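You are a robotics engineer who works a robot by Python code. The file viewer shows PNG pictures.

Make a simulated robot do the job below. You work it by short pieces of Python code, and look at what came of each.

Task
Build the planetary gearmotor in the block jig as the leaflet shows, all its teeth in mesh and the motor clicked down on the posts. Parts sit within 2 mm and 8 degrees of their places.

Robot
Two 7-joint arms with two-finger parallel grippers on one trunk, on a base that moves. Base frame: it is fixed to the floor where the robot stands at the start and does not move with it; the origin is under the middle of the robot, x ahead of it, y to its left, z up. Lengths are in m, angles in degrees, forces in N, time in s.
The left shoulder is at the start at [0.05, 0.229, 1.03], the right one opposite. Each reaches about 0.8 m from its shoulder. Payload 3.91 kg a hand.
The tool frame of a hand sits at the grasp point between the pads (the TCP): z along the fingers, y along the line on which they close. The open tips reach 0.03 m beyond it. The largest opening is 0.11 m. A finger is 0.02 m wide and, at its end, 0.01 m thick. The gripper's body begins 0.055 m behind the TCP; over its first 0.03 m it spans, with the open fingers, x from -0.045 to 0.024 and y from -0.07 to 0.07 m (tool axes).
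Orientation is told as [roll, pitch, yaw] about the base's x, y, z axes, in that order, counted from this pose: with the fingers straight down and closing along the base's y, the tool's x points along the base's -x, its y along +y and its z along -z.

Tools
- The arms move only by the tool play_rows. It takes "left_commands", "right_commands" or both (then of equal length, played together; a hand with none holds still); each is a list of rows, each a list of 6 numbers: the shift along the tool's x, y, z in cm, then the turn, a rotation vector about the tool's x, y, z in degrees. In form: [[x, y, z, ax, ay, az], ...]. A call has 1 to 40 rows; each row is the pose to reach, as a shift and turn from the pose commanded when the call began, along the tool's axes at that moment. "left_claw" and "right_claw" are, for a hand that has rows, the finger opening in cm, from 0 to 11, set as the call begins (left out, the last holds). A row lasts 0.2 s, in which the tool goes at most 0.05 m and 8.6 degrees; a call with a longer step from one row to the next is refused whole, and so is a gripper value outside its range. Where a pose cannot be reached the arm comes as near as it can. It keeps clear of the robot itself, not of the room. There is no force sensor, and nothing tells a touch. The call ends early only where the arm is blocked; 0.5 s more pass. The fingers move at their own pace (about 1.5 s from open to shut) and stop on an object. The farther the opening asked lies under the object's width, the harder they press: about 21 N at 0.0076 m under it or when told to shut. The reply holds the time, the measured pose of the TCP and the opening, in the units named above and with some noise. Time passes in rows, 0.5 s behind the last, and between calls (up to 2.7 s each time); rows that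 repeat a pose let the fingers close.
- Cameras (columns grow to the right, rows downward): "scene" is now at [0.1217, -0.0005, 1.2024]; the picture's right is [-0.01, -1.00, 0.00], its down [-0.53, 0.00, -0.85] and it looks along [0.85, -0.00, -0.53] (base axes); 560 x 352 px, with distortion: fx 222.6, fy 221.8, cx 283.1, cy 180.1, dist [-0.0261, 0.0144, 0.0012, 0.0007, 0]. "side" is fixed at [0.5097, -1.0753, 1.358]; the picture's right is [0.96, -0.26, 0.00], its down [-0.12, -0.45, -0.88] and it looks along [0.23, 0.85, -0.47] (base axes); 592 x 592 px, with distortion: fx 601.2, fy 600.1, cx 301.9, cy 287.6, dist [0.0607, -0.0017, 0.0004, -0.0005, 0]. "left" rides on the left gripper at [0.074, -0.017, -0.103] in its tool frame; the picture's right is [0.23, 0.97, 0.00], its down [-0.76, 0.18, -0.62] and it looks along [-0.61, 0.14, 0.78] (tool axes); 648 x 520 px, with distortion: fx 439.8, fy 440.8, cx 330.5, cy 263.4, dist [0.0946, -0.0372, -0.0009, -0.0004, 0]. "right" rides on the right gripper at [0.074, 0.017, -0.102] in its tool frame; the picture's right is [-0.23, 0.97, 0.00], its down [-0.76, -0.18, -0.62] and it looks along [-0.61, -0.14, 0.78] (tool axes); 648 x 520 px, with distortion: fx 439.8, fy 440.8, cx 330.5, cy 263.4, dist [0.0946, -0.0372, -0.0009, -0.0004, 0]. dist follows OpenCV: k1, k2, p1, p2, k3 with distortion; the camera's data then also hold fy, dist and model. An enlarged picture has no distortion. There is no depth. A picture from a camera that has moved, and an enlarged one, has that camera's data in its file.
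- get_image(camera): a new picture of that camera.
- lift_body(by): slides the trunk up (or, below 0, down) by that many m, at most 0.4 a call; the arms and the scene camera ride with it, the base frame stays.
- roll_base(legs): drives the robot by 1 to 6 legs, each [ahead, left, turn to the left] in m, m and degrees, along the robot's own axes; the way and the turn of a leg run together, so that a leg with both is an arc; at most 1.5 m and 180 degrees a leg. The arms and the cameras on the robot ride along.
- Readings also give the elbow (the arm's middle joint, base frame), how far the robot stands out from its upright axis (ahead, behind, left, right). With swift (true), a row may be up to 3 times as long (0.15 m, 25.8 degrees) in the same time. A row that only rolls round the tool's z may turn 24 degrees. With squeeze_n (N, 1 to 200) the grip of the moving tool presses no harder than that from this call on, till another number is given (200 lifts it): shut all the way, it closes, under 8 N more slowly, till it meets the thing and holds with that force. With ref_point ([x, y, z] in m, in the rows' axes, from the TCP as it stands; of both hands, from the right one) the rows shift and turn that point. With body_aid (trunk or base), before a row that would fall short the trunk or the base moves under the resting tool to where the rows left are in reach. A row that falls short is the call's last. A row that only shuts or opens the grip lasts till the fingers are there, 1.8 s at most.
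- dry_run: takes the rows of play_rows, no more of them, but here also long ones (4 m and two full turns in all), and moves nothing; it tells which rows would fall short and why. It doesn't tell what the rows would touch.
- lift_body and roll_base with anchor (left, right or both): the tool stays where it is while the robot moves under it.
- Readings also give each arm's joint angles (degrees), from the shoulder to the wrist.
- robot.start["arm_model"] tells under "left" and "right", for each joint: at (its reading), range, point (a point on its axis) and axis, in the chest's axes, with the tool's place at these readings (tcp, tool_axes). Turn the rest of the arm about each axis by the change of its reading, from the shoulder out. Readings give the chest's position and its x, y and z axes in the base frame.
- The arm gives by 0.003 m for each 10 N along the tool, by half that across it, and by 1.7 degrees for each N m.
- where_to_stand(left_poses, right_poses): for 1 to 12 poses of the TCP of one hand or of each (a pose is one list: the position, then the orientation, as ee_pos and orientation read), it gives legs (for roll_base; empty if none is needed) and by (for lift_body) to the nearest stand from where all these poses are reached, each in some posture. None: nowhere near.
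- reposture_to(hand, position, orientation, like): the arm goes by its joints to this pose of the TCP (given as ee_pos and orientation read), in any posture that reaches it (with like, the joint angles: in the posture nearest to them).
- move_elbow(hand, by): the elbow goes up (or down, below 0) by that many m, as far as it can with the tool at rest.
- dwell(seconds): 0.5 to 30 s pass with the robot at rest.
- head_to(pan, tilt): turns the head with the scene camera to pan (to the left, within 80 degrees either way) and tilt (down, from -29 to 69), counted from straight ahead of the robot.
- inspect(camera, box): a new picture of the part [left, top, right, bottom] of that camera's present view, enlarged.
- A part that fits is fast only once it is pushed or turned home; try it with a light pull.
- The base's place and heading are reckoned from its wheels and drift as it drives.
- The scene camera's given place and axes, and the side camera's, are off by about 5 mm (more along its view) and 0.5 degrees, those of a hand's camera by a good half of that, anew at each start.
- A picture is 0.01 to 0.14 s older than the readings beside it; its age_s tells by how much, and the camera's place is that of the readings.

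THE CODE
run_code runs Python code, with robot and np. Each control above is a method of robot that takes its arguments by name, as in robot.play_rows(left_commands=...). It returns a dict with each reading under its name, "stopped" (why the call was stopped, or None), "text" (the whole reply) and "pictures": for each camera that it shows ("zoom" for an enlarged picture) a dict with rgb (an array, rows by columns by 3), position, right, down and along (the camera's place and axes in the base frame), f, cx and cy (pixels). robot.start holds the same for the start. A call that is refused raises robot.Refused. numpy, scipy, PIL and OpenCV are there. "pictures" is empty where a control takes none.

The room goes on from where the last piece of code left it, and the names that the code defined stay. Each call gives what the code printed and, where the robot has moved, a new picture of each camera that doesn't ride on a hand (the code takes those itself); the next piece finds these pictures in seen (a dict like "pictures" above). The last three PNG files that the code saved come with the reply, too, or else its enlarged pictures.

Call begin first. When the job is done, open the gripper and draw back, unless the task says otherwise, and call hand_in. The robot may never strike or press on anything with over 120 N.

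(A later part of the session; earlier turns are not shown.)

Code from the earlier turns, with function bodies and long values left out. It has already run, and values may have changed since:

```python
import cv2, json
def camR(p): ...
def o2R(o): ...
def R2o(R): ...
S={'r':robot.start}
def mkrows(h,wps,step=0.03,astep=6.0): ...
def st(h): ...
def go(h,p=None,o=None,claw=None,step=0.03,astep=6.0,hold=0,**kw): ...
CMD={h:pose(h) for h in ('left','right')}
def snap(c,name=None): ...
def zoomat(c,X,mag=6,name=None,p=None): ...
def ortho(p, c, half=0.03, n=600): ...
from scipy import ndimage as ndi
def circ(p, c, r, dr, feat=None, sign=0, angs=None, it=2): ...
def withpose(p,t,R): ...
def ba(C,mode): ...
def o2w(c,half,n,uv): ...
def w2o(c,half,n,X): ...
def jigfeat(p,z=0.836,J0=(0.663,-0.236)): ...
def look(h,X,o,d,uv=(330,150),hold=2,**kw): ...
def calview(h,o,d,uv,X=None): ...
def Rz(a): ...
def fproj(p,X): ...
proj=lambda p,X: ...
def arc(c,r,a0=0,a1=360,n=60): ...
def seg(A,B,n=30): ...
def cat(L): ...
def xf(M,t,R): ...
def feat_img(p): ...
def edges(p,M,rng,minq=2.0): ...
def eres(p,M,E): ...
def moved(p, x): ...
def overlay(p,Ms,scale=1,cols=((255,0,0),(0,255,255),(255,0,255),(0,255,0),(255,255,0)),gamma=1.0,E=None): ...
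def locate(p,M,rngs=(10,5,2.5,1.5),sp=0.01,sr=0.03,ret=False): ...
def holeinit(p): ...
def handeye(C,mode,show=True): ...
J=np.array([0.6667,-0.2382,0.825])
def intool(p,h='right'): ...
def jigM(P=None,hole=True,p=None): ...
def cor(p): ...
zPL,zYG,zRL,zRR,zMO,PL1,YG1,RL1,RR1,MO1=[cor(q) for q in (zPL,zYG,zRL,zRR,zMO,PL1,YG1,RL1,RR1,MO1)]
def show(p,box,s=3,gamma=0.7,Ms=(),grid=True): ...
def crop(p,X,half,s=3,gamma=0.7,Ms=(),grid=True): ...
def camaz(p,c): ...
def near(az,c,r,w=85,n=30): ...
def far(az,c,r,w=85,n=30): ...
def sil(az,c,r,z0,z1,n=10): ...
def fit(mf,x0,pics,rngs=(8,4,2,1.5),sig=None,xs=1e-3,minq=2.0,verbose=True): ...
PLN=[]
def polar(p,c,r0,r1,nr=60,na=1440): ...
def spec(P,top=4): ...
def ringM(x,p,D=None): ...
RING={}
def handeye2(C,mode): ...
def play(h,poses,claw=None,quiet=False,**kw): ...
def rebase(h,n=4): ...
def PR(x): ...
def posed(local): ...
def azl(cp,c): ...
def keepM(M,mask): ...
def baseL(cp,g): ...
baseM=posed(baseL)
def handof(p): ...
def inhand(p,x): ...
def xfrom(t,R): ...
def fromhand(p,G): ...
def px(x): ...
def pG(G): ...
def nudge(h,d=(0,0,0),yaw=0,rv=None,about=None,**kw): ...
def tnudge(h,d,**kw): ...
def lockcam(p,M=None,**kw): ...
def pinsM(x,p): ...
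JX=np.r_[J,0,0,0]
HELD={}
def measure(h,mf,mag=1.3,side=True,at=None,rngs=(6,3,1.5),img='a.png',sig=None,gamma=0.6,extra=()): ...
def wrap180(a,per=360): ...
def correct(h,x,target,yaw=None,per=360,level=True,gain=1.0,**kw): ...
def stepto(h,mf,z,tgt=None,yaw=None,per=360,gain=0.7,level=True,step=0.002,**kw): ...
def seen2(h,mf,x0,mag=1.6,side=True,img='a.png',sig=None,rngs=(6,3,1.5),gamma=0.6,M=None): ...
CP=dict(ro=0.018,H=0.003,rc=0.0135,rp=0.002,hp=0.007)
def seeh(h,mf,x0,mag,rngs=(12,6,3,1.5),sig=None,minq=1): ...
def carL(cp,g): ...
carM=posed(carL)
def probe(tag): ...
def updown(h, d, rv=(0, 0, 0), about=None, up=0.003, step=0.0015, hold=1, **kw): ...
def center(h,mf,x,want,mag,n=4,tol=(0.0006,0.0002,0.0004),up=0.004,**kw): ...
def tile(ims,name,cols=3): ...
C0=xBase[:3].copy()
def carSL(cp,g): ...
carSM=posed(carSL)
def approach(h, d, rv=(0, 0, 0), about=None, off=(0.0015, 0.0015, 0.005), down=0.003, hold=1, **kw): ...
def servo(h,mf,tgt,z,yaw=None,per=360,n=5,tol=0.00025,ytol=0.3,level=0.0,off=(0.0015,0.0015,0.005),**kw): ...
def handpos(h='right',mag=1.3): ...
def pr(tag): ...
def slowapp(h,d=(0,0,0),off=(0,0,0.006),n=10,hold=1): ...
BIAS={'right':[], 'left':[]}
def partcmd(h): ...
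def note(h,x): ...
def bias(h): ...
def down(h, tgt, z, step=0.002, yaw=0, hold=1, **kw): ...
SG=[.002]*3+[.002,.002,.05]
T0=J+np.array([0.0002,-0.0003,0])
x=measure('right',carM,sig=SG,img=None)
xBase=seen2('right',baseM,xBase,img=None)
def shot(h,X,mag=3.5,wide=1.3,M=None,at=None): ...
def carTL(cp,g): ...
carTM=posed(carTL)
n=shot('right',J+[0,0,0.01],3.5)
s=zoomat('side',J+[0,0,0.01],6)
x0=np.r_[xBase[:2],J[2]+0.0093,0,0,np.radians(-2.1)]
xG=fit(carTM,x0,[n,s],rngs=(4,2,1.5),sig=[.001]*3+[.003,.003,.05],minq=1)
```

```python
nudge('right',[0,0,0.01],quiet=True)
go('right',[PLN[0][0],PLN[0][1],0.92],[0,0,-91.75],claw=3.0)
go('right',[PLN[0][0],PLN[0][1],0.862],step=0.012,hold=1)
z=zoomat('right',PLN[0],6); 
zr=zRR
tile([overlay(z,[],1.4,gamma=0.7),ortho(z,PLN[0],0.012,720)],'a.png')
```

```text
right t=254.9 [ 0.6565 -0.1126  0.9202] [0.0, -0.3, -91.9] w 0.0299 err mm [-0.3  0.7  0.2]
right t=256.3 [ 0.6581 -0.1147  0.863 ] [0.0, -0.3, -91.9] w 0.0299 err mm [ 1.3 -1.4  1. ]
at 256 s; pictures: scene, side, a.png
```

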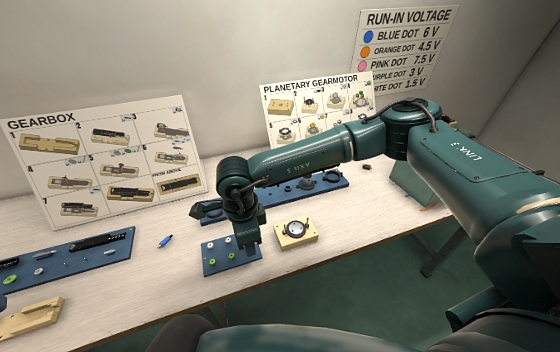

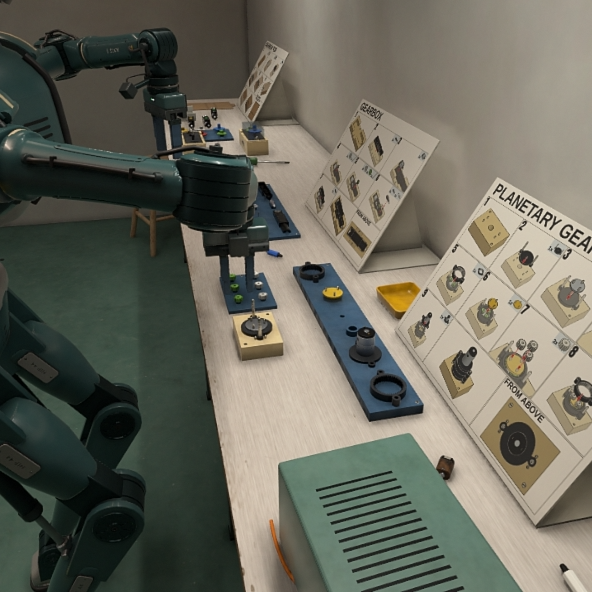

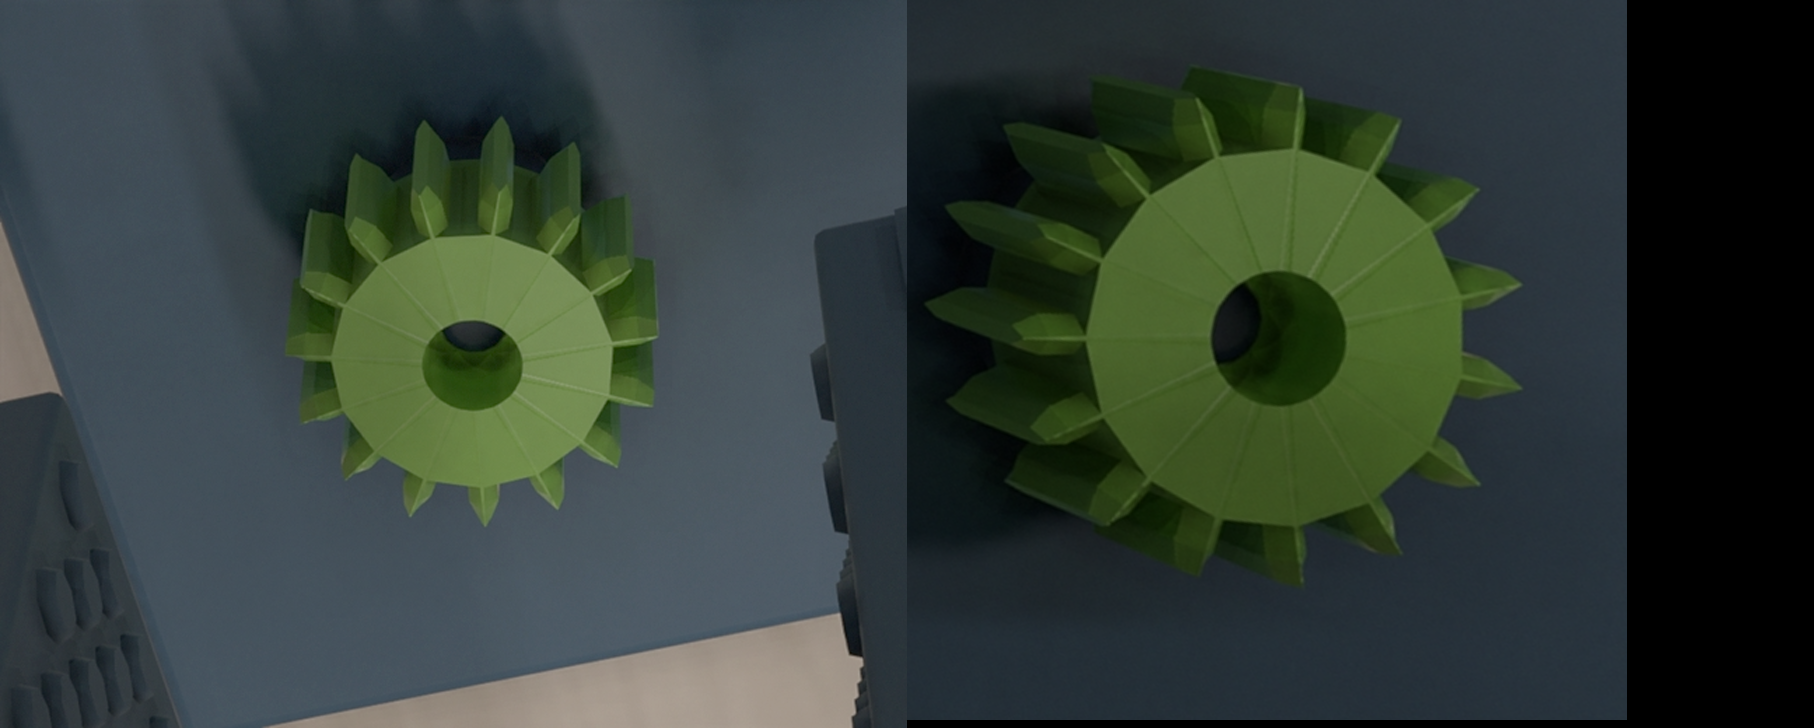

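```python
PP=dict(rv=0.00625,rh=0.00225)
def plaL(cp,g):
    P=dict(PP); P.update(dict(zip(['rv','rh'],g))); L=[arc(np.zeros(3),P['rh'],n=40)]
    for k in range(15):
        a=Rz(24*k)@[P['rv'],0,0]; b=Rz(24*k+24)@[P['rv'],0,0]; L.append(seg(a+(b-a)*0.3,a+(b-a)*0.7,4))
    return cat(L)
plaM=posed(plaL)
def teethM(x,N=15,r0=0.0064,r1=0.0083):
    return xf(cat([seg(Rz(360/N*k)@[r0,0,0],Rz(360/N*k)@[r1,0,0],4) for k in range(N)]),x[:3],PR(x))
def phase(p,c,N=15,band=(0.0064,0.0077),fb=(0.0069,0.0080),w=60):
    per=360/N; na=N*96; a=np.arange(na)*360/na
    P=np.sqrt(polar(p,c,*band,nr=14,na=na).mean(2)+4).mean(0)
    rid=-ndi.gaussian_filter1d(P,na/360*np.degrees(0.00007/np.mean(band)),order=2,mode='wrap'); rid=np.clip(rid,-2*rid.std(),2*rid.std())
    sc=ndi.gaussian_filter1d(rid.reshape(N,96).mean(0),1,mode='wrap'); ph1=sc.argmax()*per/96
    Q=polar(p,np.array(c)-[0,0,0.0005],*fb,nr=10,na=na); top=polar(p,c,0.003,0.0055,nr=6,na=90).reshape(-1,3).mean(0)
    F=np.sqrt(Q.mean(2)+4).mean(0); d=wrap180(a-camaz(p,c)-180); W=np.where(np.abs(d)<w,np.cos(np.radians(d*90/w))**2,0)
    F=F-(F*W).sum()/W.sum(); ph2=np.degrees(np.angle((F*W*np.exp(1j*np.radians(a*N))).sum()))/N
    return wrap180(ph1,per),wrap180(ph2,per),float(sc.max()/sc.std())
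def findhole(p,c,half=0.004):
    n=int((half+0.007)*2/0.0001); O=np.sqrt(ortho(p,c,half+0.007,n).astype('f4').mean(2)+4)
    k=np.zeros((131,131),'f4'); cv2.circle(k,(65,65),61,1,-1); cv2.circle(k,(65,65),22,0,-1)
    m=cv2.matchTemplate(O,k,cv2.TM_CCOEFF_NORMED); loc=cv2.minMaxLoc(m)[3]
    return o2w(c,half+0.007,n,(loc[0]+65,loc[1]+65))
def fitplanet(pics,c,free_z=True,search=True,sig=None):
    p=pics[0]; c=findhole(p,c) if search else np.array(c[:3]); ph=phase(p,c)
    x=np.r_[c,0,0,np.radians(ph[0])]
    x=fit(plaM,x,pics,rngs=(6,3,2),sig=sig or [.001,.001,.001 if free_z else 1e-6,1e-6,1e-6,1e-6],minq=1,verbose=False)
    ph=phase(p,x[:3]); x[5]=np.radians(ph[0]); S['ph']=ph
    return x
x=fitplanet([z],PLN[0]); print(px(x),S['ph'],pG(inhand(z,x)))
xg=fit(plaM,np.r_[fitplanet([z],PLN[0],False),0.00625,0.00225],[z],rngs=(3,2),sig=[.001,.001,1e-6,1e-6,1e-6,1e-6,.001,.001]); print(px(xg),xg[6:]*1000)
xr=np.r_[RING['R'][:3],0,0,np.radians(-1.8+4.286)]
tile([overlay(z,[plaM(x,z),teethM(x)],1.4,gamma=0.7),show(zRR,[120,60,530,420],2,0.45,[teethM(xr,42,0.0202,0.0222)],False)],'a.png')
```

```text
xyz [ 657.96 -112.36  822.95] tilt/yaw [-0.   -0.   -5.75] (np.float64(-5.75), np.float64(-4.917535760662331), 4.414347171783447) in hand [ 2.09 -0.12 39.35] rot [-0.01  0.27 85.98]
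  fit [(100, 100, 0.17)]
xyz [ 657.56 -113.64  820.44] tilt/yaw [ 0.   -0.   -5.75] [6.3587 2.2309]
at 256 s; pictures: a.png
```

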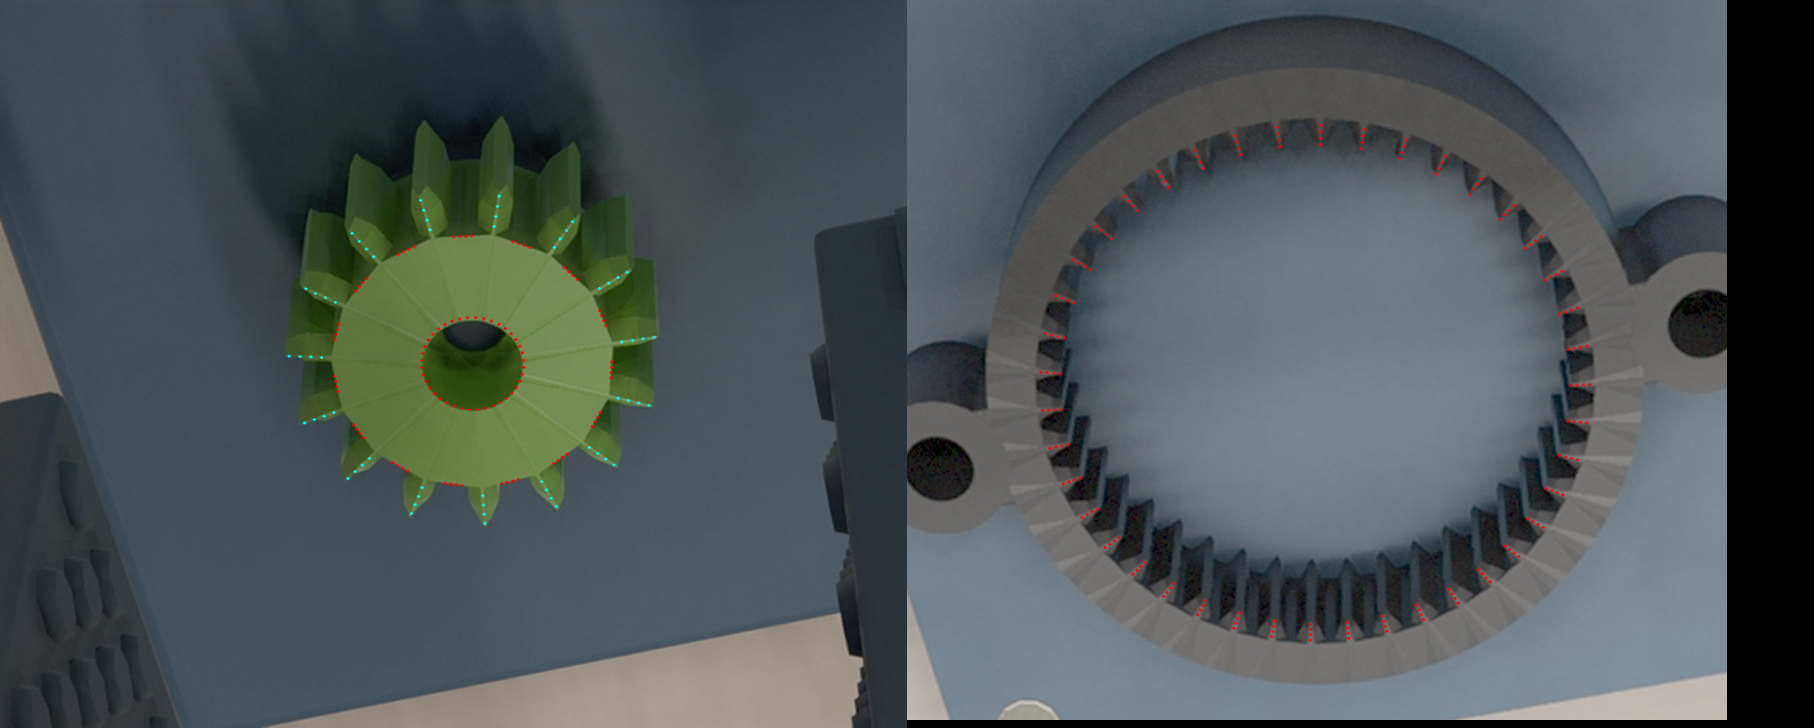

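```python
PP.update(rv=0.00635,rh=0.00223)
def seeplanet(c,search=True,h='right'):
    z=zoomat(h,c,5); x=fitplanet([z],c[:3],search=search); S['z']=z; S['G']=inhand(z,x); print('  ',px(x),'ph',np.round(S['ph'],1),pG(S['G'])); return x
def pickplanet(c,xoff,flip=False,h='right',base=-90):
    c=np.array(c[:3])
    go(h,[c[0],c[1],0.864],[0,0,base],claw=2.8,step=0.015,hold=1,quiet=True)
    x=seeplanet(c); 
    # turn so that a tooth points at a pad
    th,Rh=handof(S['z']); yawh=R2o(Rh)[2]; dy=wrap180(np.degrees(x[5])-(yawh+90),12)
    p,R=CMD[h]; cw=p+R@S['G'][0]; R2=Rz(dy)@R; want=np.array([xoff,0,0.034])
    go(h,cw-R2@want,R2,step=0.003,hold=1,quiet=True); x=seeplanet(x[:3])
    want[2]=0.024; e=S['G'][0]-want; tnudge(h,e*[0.7,0.7,1],step=0.003,hold=1,quiet=True); x=seeplanet(x[:3])
    e=S['G'][0]-want
    if abs(e[1])>0.0006 or abs(e[2])>0.0008 or abs(e[0])>0.001:
        tnudge(h,e*0.6,hold=1,quiet=True); x=seeplanet(x[:3])
    go(h,claw=0,hold=5,squeeze_n=10); x=seeplanet(x[:3],False)
    nudge(h,[0,0,0.012],step=0.003,quiet=True); nudge(h,[0,0,0.02],quiet=True)
    p=snap(h); x=seeplanet(fromhand(p,S['G'])[:3],False); HELD[h]=S['G']; st(h)
    return x
x=pickplanet(PLN[0],-0.003)
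s=zoomat('side',x[:3],6)
tile([overlay(S['z'],[plaM(x,S['z']),teethM(x)],1.3,gamma=0.7),crop(s,x[:3]-[0,0,0.012],0.035,3,0.7)],'a.png')
```

```text
xyz [ 656.57 -113.07  820.9 ] tilt/yaw [-0.    0.   -5.75] ph [-5.8 -4.7  4.1] in hand [ 0.96 -0.24 43.7 ] rot [ 0.08  0.34 84.29]
   xyz [ 656.59 -113.58  821.38] tilt/yaw [-0.    0.   -5.75] ph [-5.8 -4.7  4. ] in hand [-3.05 -0.22 34.61] rot [ 0.04  0.3  89.74]
   xyz [ 657.18 -112.55  820.54] tilt/yaw [ 0.    0.   -5.75] ph [-5.8 -4.2  3.8] in hand [-2.72 -0.16 23.48] rot [ 0.04  0.29 89.67]
right t=261.5 [ 0.6573 -0.1094  0.8452] [0.0, -0.3, -95.5] w 0.016 err mm [0.6 0.  1.5]
   xyz [ 656.99 -112.44  820.47] tilt/yaw [-0.   -0.   -5.75] ph [-5.8 -3.6  4. ] in hand [-3.02  0.14 23.45] rot [-0.01  0.34 89.67]
   xyz [ 657.   -112.84  852.85] tilt/yaw [ 0.   -0.   -5.75] ph [-5.8  5.8  3.7] in hand [-3.09  0.13 23.57] rot [ 0.01  0.26 89.8 ]
right t=263.4 [ 0.657  -0.1094  0.8767] [0.0, -0.3, -95.6] w 0.016 err mm [0.3 0.  1. ]
at 263 s; pictures: scene, side, a.png
```

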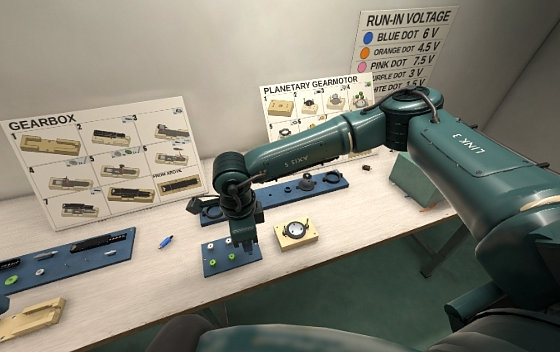

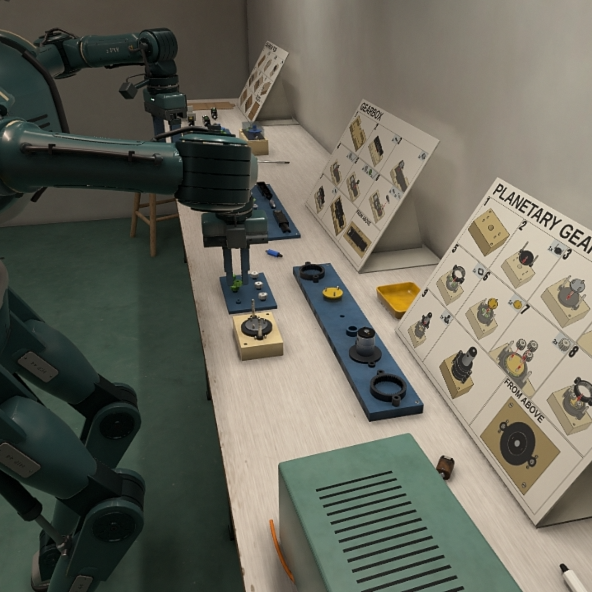

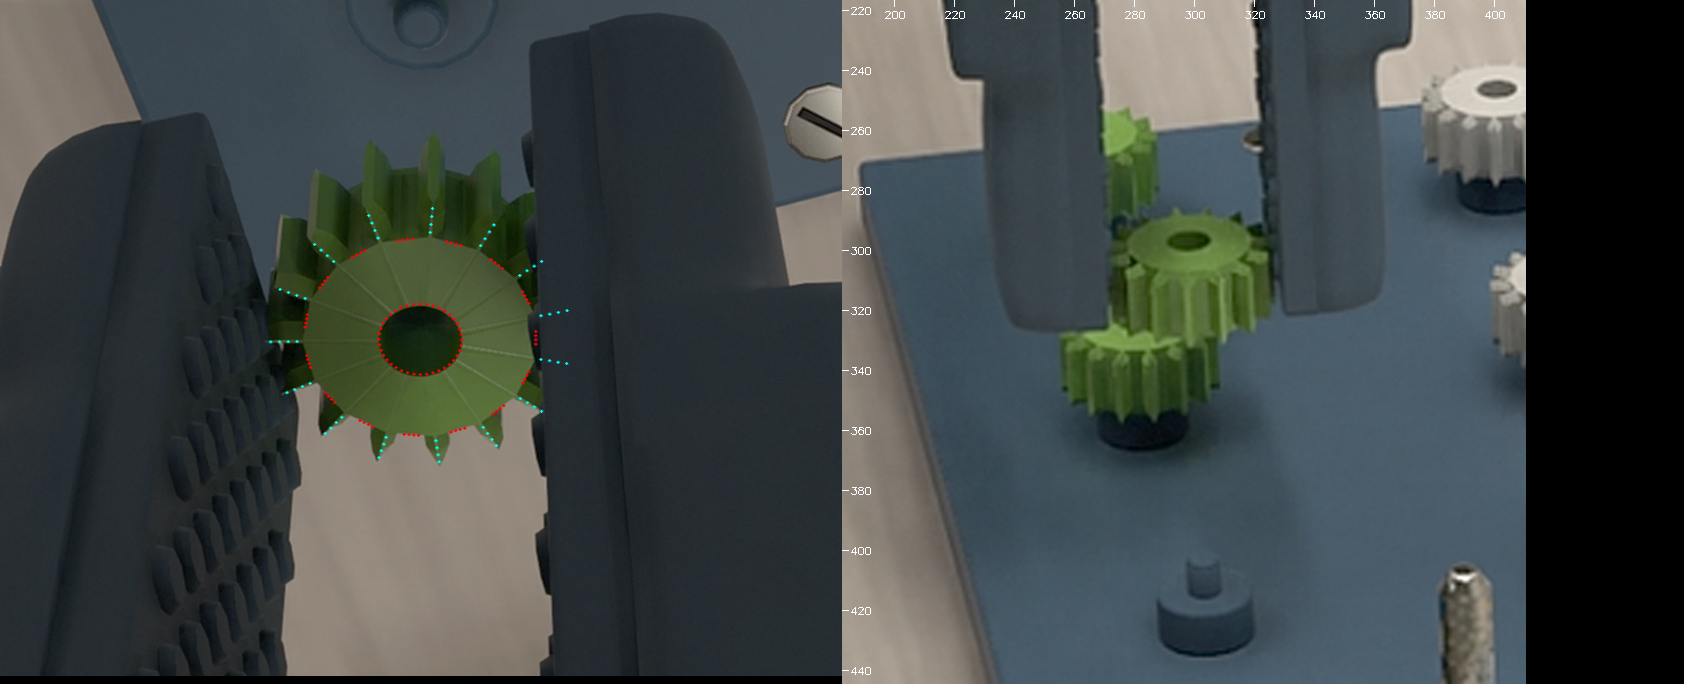

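```python
def pinpos(xc,k,rc=0.0136): return xc[:3]+Rz(np.degrees(xc[5])+120*k)@np.array([rc,0,0])
def meshphase(theta,g): return theta-2.8*wrap180(theta-g,360)
def measP(h='right',side=True,img='a.png',extra=()):
    p=snap(h); x0=fromhand(p,HELD[h]); n=shot(h,x0[:3]-[0,0,0.006],3.5); x0=fromhand(n,HELD[h]); pics=[n]
    if side:
        s=zoomat('side',x0[:3],6); pics.append(s)
    x=fit(plaM,x0,pics,rngs=(3,2,1.5),sig=[.001,.001,.001 if side else 1e-5,1e-6,1e-6,1e-6],minq=1,verbose=False)
    ph=phase(n,x[:3]); x[5]+=np.radians(wrap180(ph[0]-np.degrees(x[5]),24))
    S['x']=x; S['G']=inhand(n,x); S['pics']=pics; print('  q',S['wide']['q'],px(x-JX),pG(S['G']))
    if img: tile([overlay(n,[plaM(x,n),teethM(x)]+list(extra),1.4,gamma=0.7)]+([crop(s,x[:3]-[0,0,0.008],0.035,3,0.7,[plaM(x,s),teethM(x)]+list(extra))] if side else []),img)
    return x
def hoverP(tgt,ph,z,base=-90,h='right',zt=0.060):
    t,Rg=HELD[h]; py=np.degrees(xfrom(t,o2R([0,0,base])@Rg)[5]); yaw=base+wrap180(ph-py,24); R=o2R([0,0,yaw]); print('  hand yaw',round(yaw,1))
    cur=CMD[h][0]; zz=J[2]+zt+t[2]
    go(h,[cur[0],cur[1],max(zz,cur[2])],quiet=True)
    b=np.array([0.0006,0,0.001])
    p=np.r_[tgt[:2],J[2]+z]-b-R@t
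    go(h,[p[0],p[1],zz],R,quiet=True); go(h,p+[0,0,0.006],step=0.01,quiet=True); go(h,p,step=0.003,hold=1,quiet=True); BIAS[h]=[]
gy=np.degrees(xBase[5])-180; th0=np.degrees(xG[5]); PH=meshphase(th0,gy); print('phase',PH)
TB=pinpos(xG,1); print((TB-J)*1000)
hoverP(TB,PH,0.031)
x=measP(extra=[arc(TB+[0,0,0.0075],0.001,n=12)]); note('right',x)
```

```text
phase -0.8601626753378224
[-7.1233 11.6831  9.0439]
  hand yaw -90.7
  q (143, 0.15) xyz [-7.68 11.86 29.89] tilt/yaw [-0.04 -0.07 -1.  ] in hand [-3.    0.12 23.44] rot [ 0.    0.26 89.75]
at 267 s; pictures: scene, side, a.png
```

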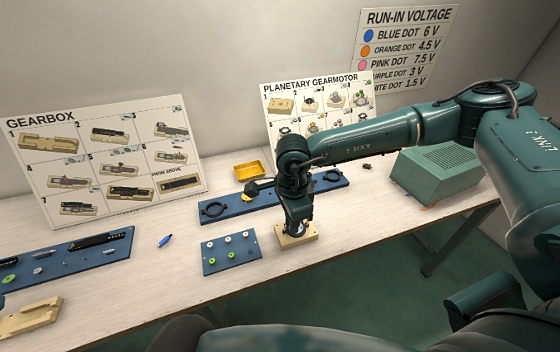

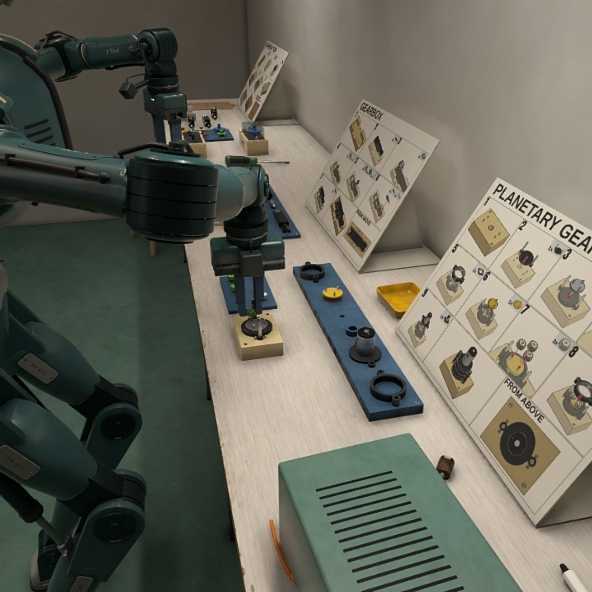

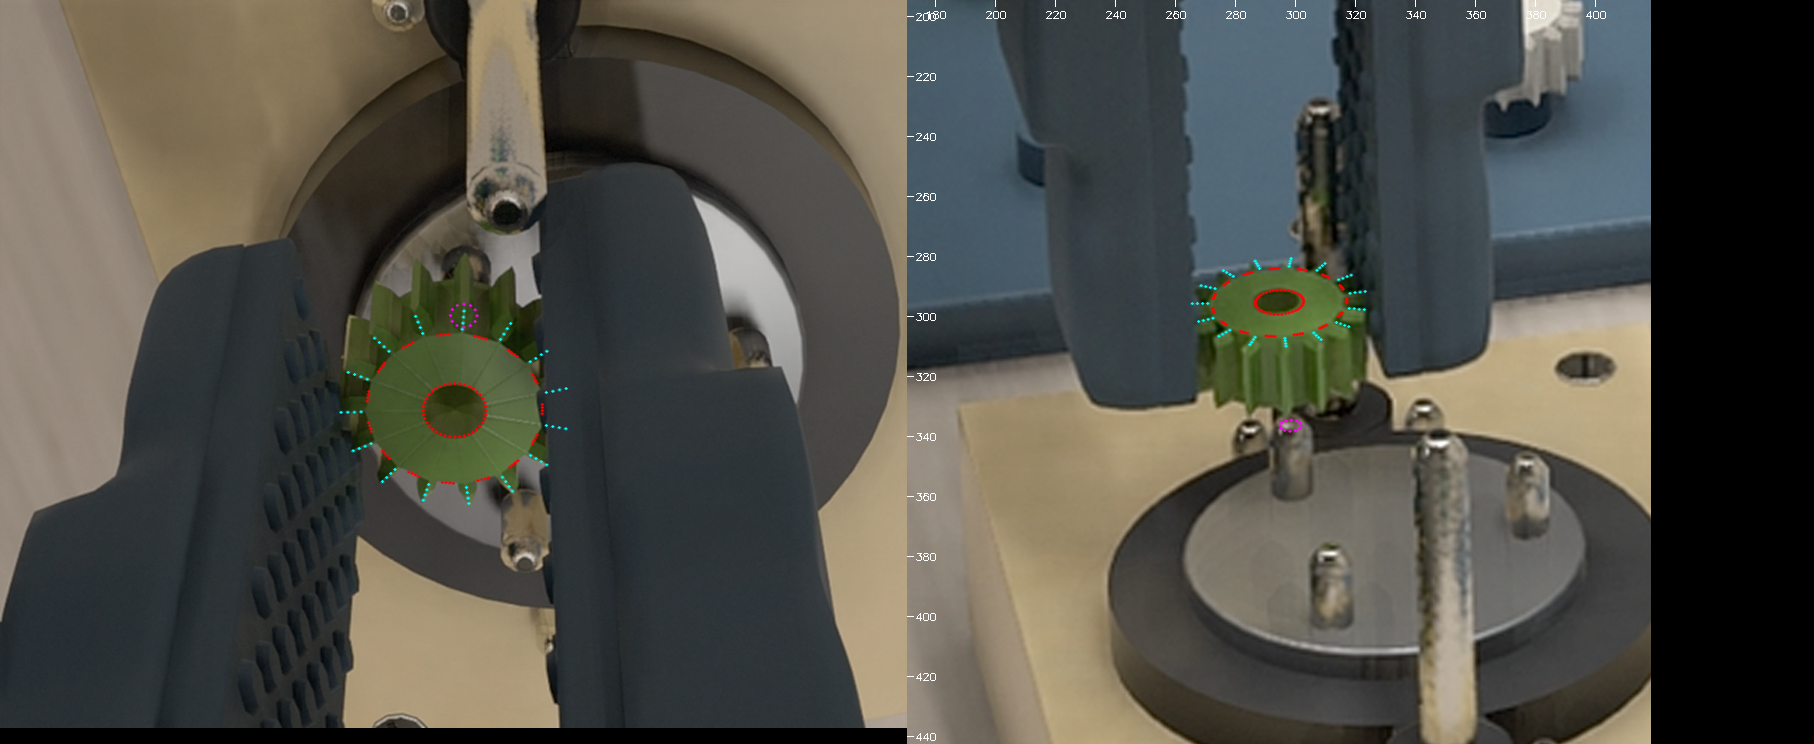

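```python
def seatP(tgt,ztop,side=True,h='right',rel=0.0008):
    # ztop: seated height of the planet's top above the jig
    for z in (ztop+0.0115,ztop+0.0095):
        down(h,tgt,z); x=measP(h,side,img=None); note(h,x)
    for z in (ztop+0.0045,ztop+rel):
        down(h,tgt,z,step=0.0015); x=measP(h,side)
        if x[2]-J[2]-z>0.0013 or np.linalg.norm(S['G'][0]-HELD[h][0])>0.0008: print('NOT AS EXPECTED'); return False
    return True
HELD['right']=(S['G'][0],HELD['right'][1])
ok=seatP(TB,0.0173); print(ok)
```

```text
q (137, 0.17) xyz [-5.78 10.98 28.74] tilt/yaw [ 0.03 -0.02 -1.  ] in hand [-3.1   0.1  23.59] rot [ 0.    0.26 89.77]
  q (133, 0.14) xyz [-6.89 10.94 27.19] tilt/yaw [ 0.01 -0.11 -1.  ] in hand [-3.05  0.11 23.53] rot [ 0.    0.26 89.72]
  q (131, 0.19) xyz [-6.31 12.1  23.06] tilt/yaw [ 0.06 -0.09 -1.  ] in hand [-3.09  0.1  23.61] rot [ 0.    0.26 89.75]
  q (140, 0.16) xyz [-7.05 11.39 18.48] tilt/yaw [ 0.03 -0.12 -1.  ] in hand [-3.05  0.12 23.53] rot [ 0.    0.26 89.73]
True
at 271 s; pictures: scene, side, a.png
```

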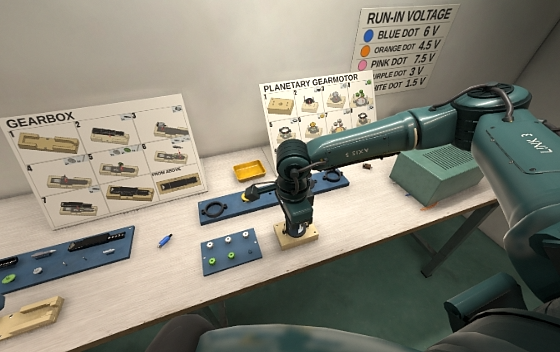

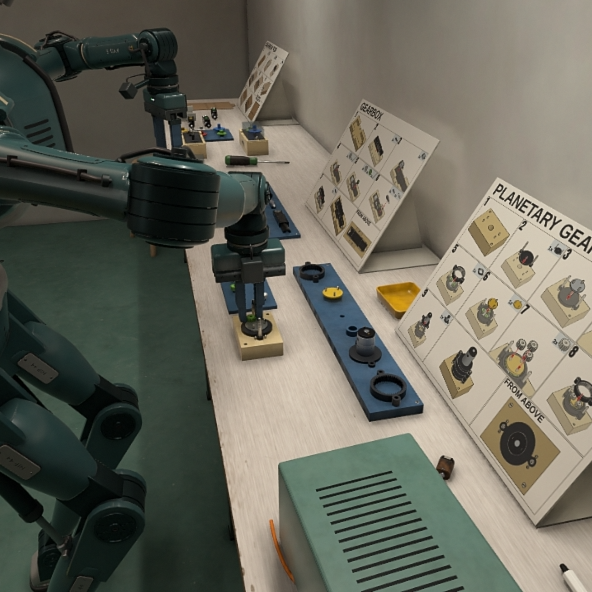

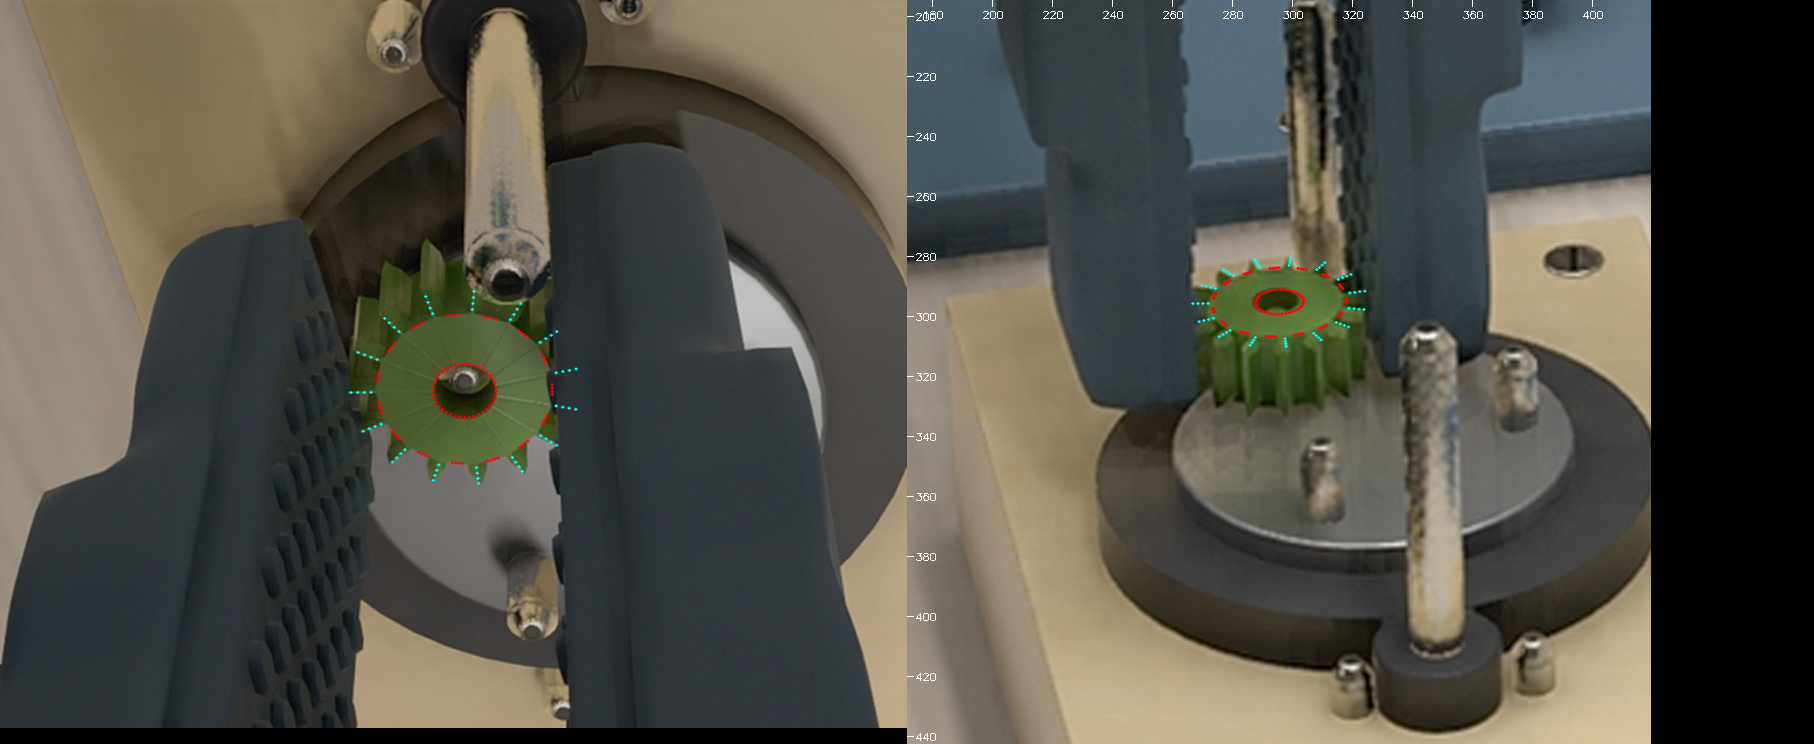

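```python
def release(h='right',claw=2.2,up=0.05):
    go(h,claw=claw,hold=3,quiet=True); nudge(h,[0,0,0.012],step=0.004,quiet=True); nudge(h,[0,0,up-0.012],step=0.015,quiet=True)
def pinL(cp,g):
    o=np.zeros(3); a=azl(cp,o); return cat([sil(a,o,0.002,0.0003,0.0048,8),near(a,o,0.002,70,8),arc([0,0,0.0075],0.0009,n=10)])
def viewJ(z=0.905,yaw=-91.75,claw=7.0,h='right',dy=0.008):
    go(h,[J[0],J[1]+dy,max(z,CMD[h][0][2])],[0,0,yaw],quiet=True); go(h,[J[0],J[1]+dy,z],claw=claw,hold=2,quiet=True)
def survey(xc,have,ztop,h='right',img='a.png',gamma=0.7):
    n=shot(h,np.r_[J[:2],J[2]+ztop-0.003],3.6); s=zoomat('side',np.r_[J[:2],J[2]+ztop],6); out={}; Ms=[]
    for k in have:
        c=pinpos(xc,k); c[2]=J[2]+ztop
        x=fitplanet([n,s],c,sig=[.001,.001,.001,.01,.01,1e-6]); out[k]=x; Ms+=[cat([plaM(x,n),teethM(x)])]; print(' planet',k,px(x-JX),np.round(S['ph'],1))
    def cl(cp,g):
        o=np.zeros(3); az=azl(cp,o); L=[]
        M=cat([far(az,o,CP['ro'],90,60),near(az,o-[0,0,0.0002],CP['ro']-0.0001,80,50)])
        for k in have:
            e=Rz(120*k)@np.array([CP['rc'],0,0]); m=np.linalg.norm(M[0]-e,axis=1)>0.0115; M=keepM(M,m) if False else M
        for k in range(3):
            if k not in have:
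                e=Rz(120*k)@np.array([CP['rc'],0,0]); L+=[sil(azl(cp,e),e,0.002,0.0005,0.0045,14)]
        return cat(L+[M])
    mf=posed(cl); x0=xc.copy(); x0[3:5]=0
    if len(have)<3:
        xn=fit(mf,x0,[n],rngs=(8,4,2),sig=[.0005,.0005,1e-6,1e-6,1e-6,.05],minq=1,verbose=False); Ms.append(mf(xn,n))
    else:
        P=np.array([out[k][:3] for k in range(3)]); c=P.mean(0); a=np.mean([wrap180(np.degrees(np.arctan2(*(P[k]-c)[[1,0]]))-120*k-np.degrees(xc[5])) for k in range(3)])+np.degrees(xc[5])
        xn=np.r_[c[:2],xc[2],0,0,np.radians(a)]; print(' radii',np.linalg.norm(P-c,axis=1)*1000)
    print(' carrier',px(xn-JX))
    if img: tile([overlay(n,Ms,1.4,gamma=gamma),crop(s,np.r_[J[:2],J[2]+ztop],0.035,3,0.7,Ms)],img)
    S['pics']=[n,s]
    return xn,out
release(); viewJ()
xG[2]=J[2]+0.0092
xG,pl=survey(xG,[1],0.0173)
```

```text
planet 1 xyz [-7.03 11.29 17.36] tilt/yaw [-0.01 -0.06 -1.  ] [-1.  10.9  3.8]
 carrier xyz [-0.75 -0.46  9.2 ] tilt/yaw [ 0.   -0.   -0.83]
at 276 s; pictures: scene, side, a.png
```

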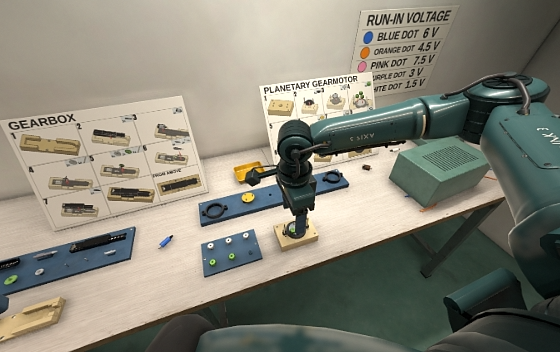

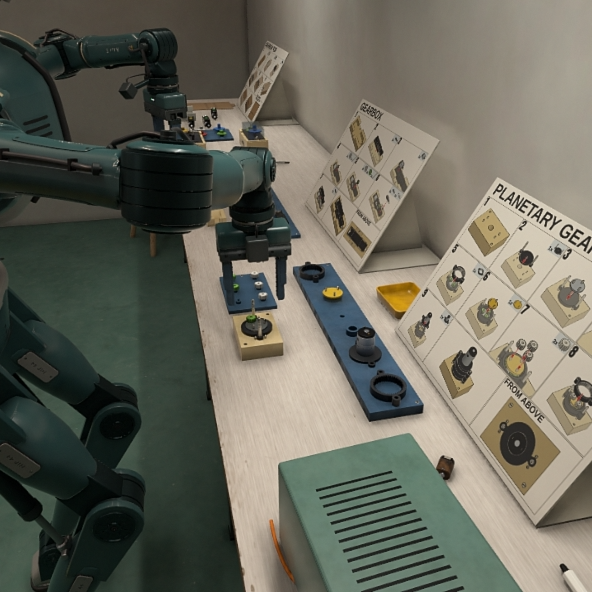

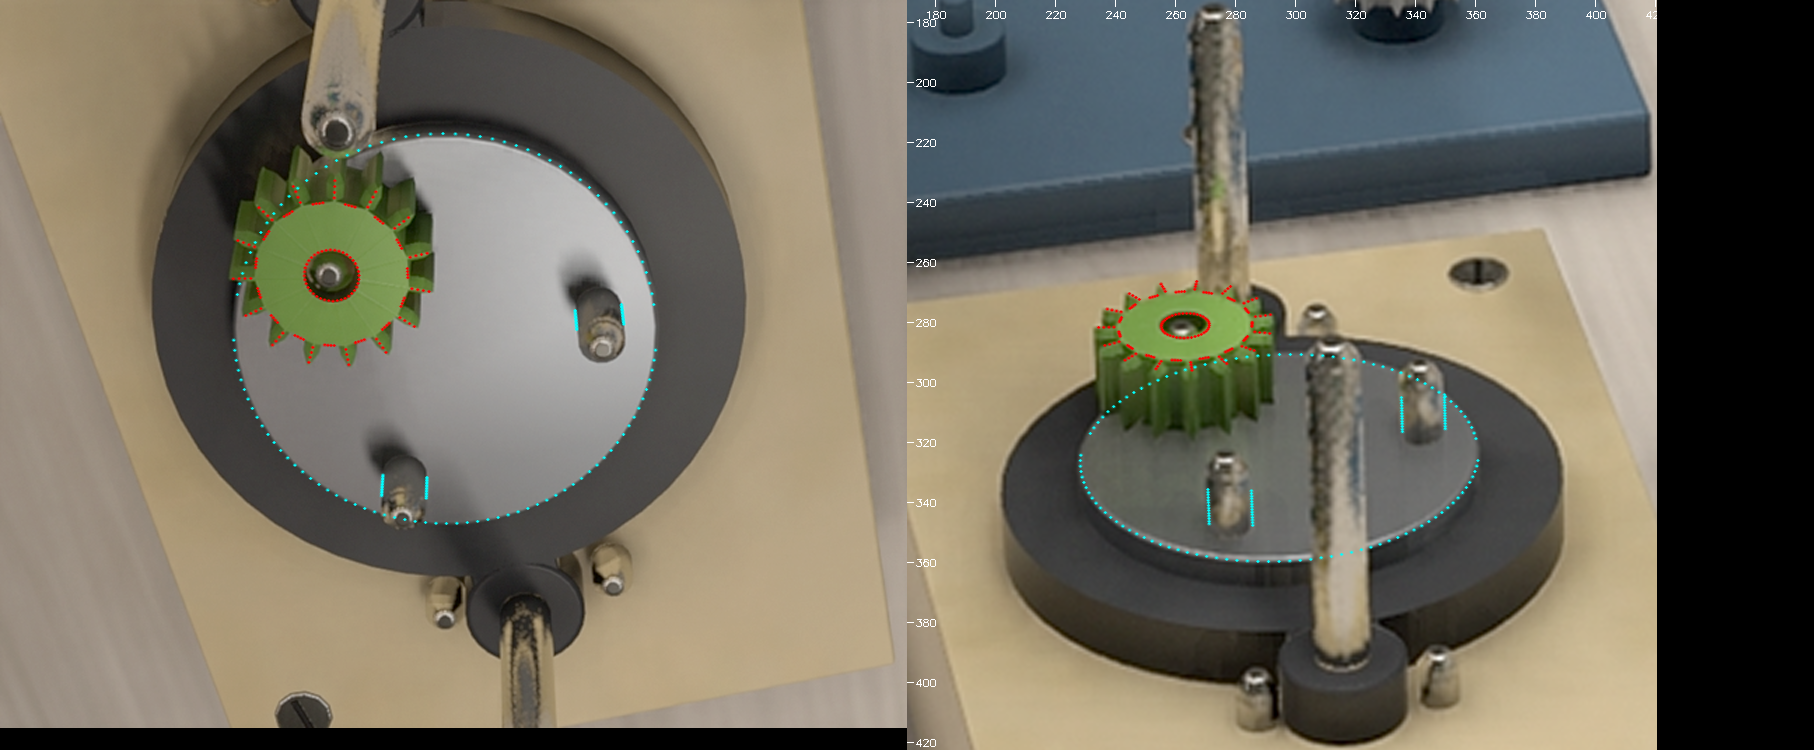

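```python
go('right',[PLN[1][0],PLN[1][1],0.91],[0,0,-90],claw=2.8,quiet=True)
x=pickplanet(PLN[1],0.003)
TC=pinpos(xG,2); PH=np.degrees(xG[5]); print((TC-J)*1000,PH)
hoverP(TC,PH,0.032); x=measP(img=None); note('right',x); HELD['right']=(S['G'][0],HELD['right'][1])
ok=seatP(TC,0.0173); print(ok)
```

```text
xyz [658.17 -67.55 822.45] tilt/yaw [ 0.   -0.    5.25] ph [5.2 5.7 4. ] in hand [ 1.27  0.17 43.86] rot [-0.1   0.24 95.29]
   xyz [658.65 -67.8  820.87] tilt/yaw [ 0.   -0.    5.25] ph [5.2 7.2 3.9] in hand [ 3.27 -0.56 34.01] rot [-0.03  0.2  89.77]
   xyz [658.31 -67.64 820.16] tilt/yaw [ 0.   -0.    5.25] ph [ 5.2 10.2  3.7] in hand [ 1.72 -0.1  24.43] rot [ 0.    0.2  89.83]
   xyz [658.68 -67.49 820.55] tilt/yaw [-0.    0.    5.25] ph [ 5.2 11.4  3.8] in hand [ 2.89 -0.32 24.44] rot [ 0.01  0.17 89.78]
right t=284.2 [ 0.6592 -0.0697  0.8441] [0.0, -0.1, -84.6] w 0.0157 err mm [0.9 0.6 0.2]
   xyz [659.02 -67.18 821.43] tilt/yaw [-0.   -0.    2.75] ph [ 2.8 -6.6  3.1] in hand [ 3.46 -0.09 23.09] rot [ 0.02  0.09 87.24]
   xyz [658.44 -67.98 852.44] tilt/yaw [ 0.   -0.    5.25] ph [ 5.2 -7.9  4. ] in hand [ 3.06  0.2  23.44] rot [ 0.03  0.15 89.83]
right t=285.9 [ 0.659  -0.0707  0.8757] [0.0, -0.2, -84.7] w 0.0157 err mm [ 0.7 -0.4 -0.2]
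[ -7.7195 -12.1394   9.2   ] -0.8252222722475965
  hand yaw -90.7
  q (81, 0.22) xyz [ -7.85 -13.78  31.85] tilt/yaw [ 0.63 -0.16 -0.25] in hand [ 3.35  0.24 22.86] rot [ 0.02  0.15 90.06]
  q (70, 0.25) xyz [ -8.24 -11.79  27.78] tilt/yaw [-0.1  -0.18 -0.75] in hand [ 3.05  0.16 23.48] rot [ 0.02  0.15 89.77]
  q (78, 0.34) xyz [ -7.27 -12.17  26.75] tilt/yaw [ 0.03 -0.2  -0.5 ] in hand [ 2.93  0.13 23.69] rot [ 0.02  0.15 89.83]
  q (77, 0.23) xyz [ -7.21 -11.87  22.2 ] tilt/yaw [ 0.07 -0.25 -0.5 ] in hand [ 3.21  0.23 23.12] rot [ 0.02  0.15 89.82]
  q (74, 0.22) xyz [ -7.95 -11.69  17.47] tilt/yaw [ 0.25 -0.26 -0.5 ] in hand [ 2.95  0.14 23.68] rot [ 0.02  0.15 89.87]
NOT AS EXPECTED
False
at 294 s; pictures: scene, side, a.png
```

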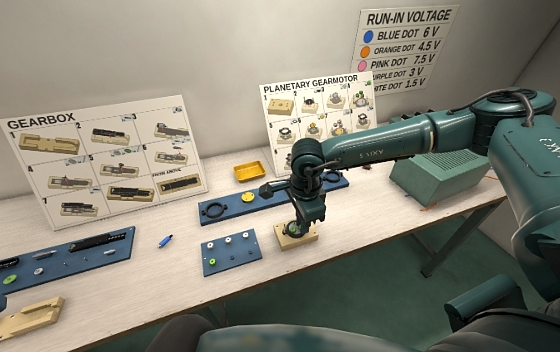

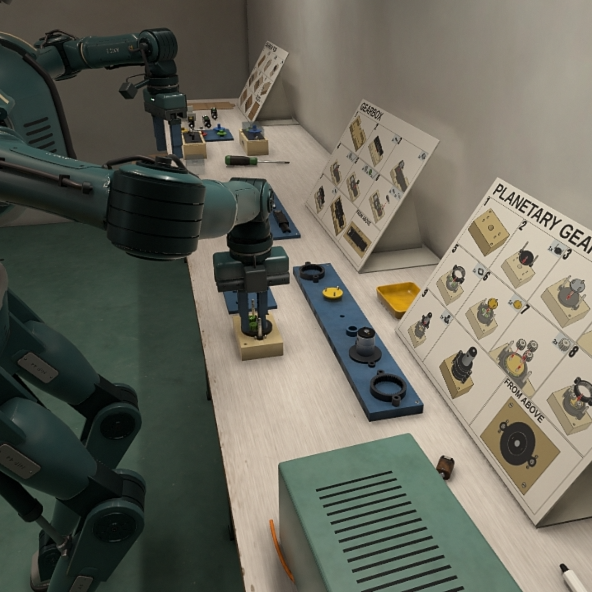

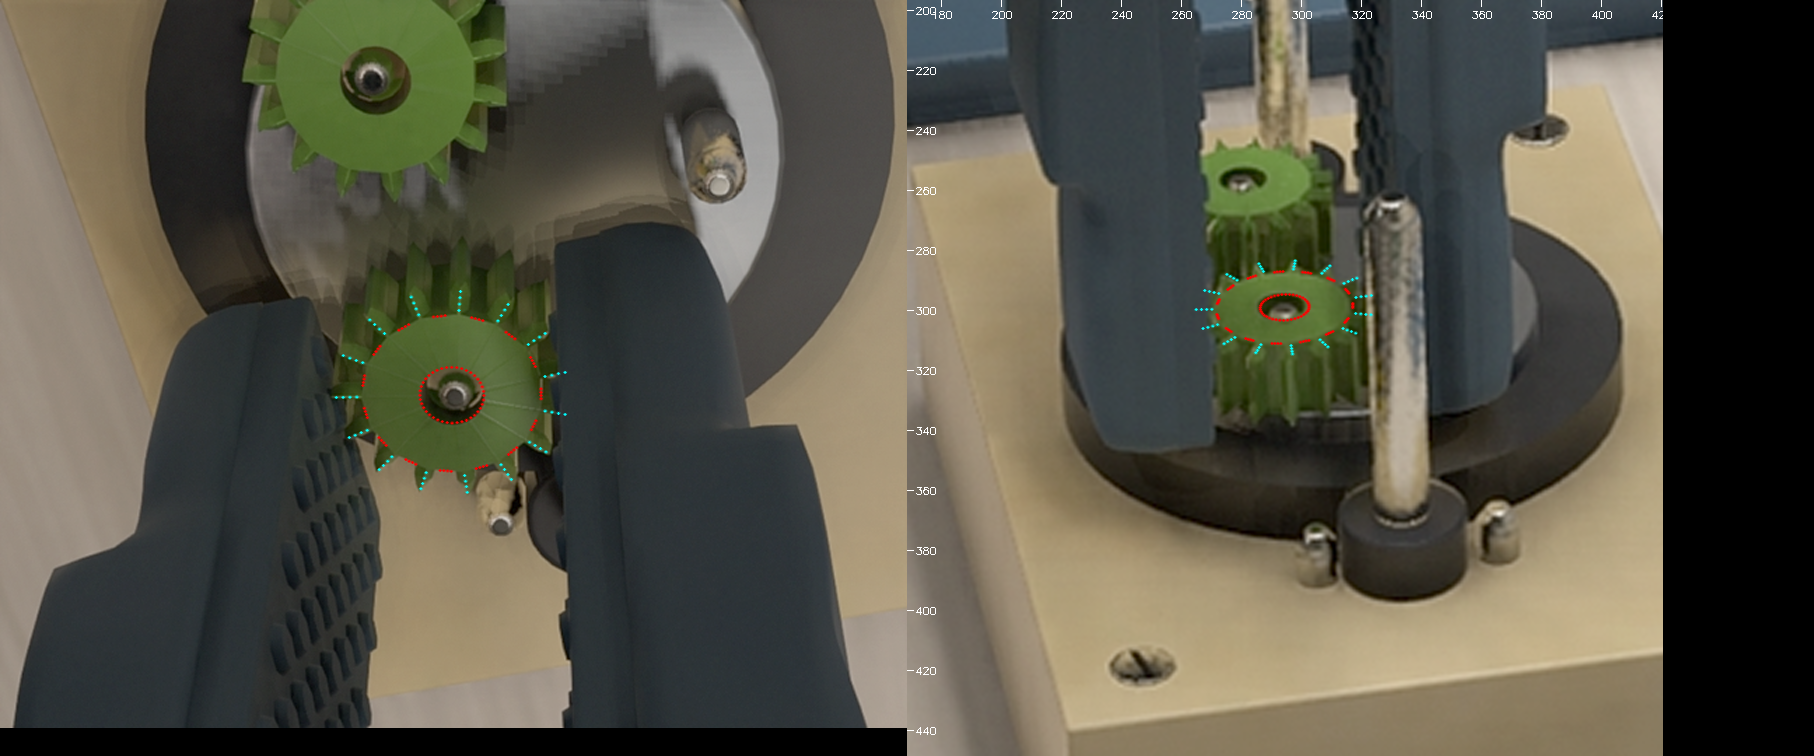

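```python
release(); viewJ()
xG,pl=survey(xG,[1,2],0.0173)
```

```text
planet 1 xyz [-6.94 11.5  17.37] tilt/yaw [-0.07 -0.02 -1.75] [-1.8  9.7  3.8]
 planet 2 xyz [ -8.19 -11.77  17.46] tilt/yaw [-0.06  0.05 -0.75] [-0.8 11.8  3.3]
 carrier xyz [-0.89 -0.55  9.2 ] tilt/yaw [ 0.   -0.   -6.11]
at 298 s; pictures: scene, side, a.png
```

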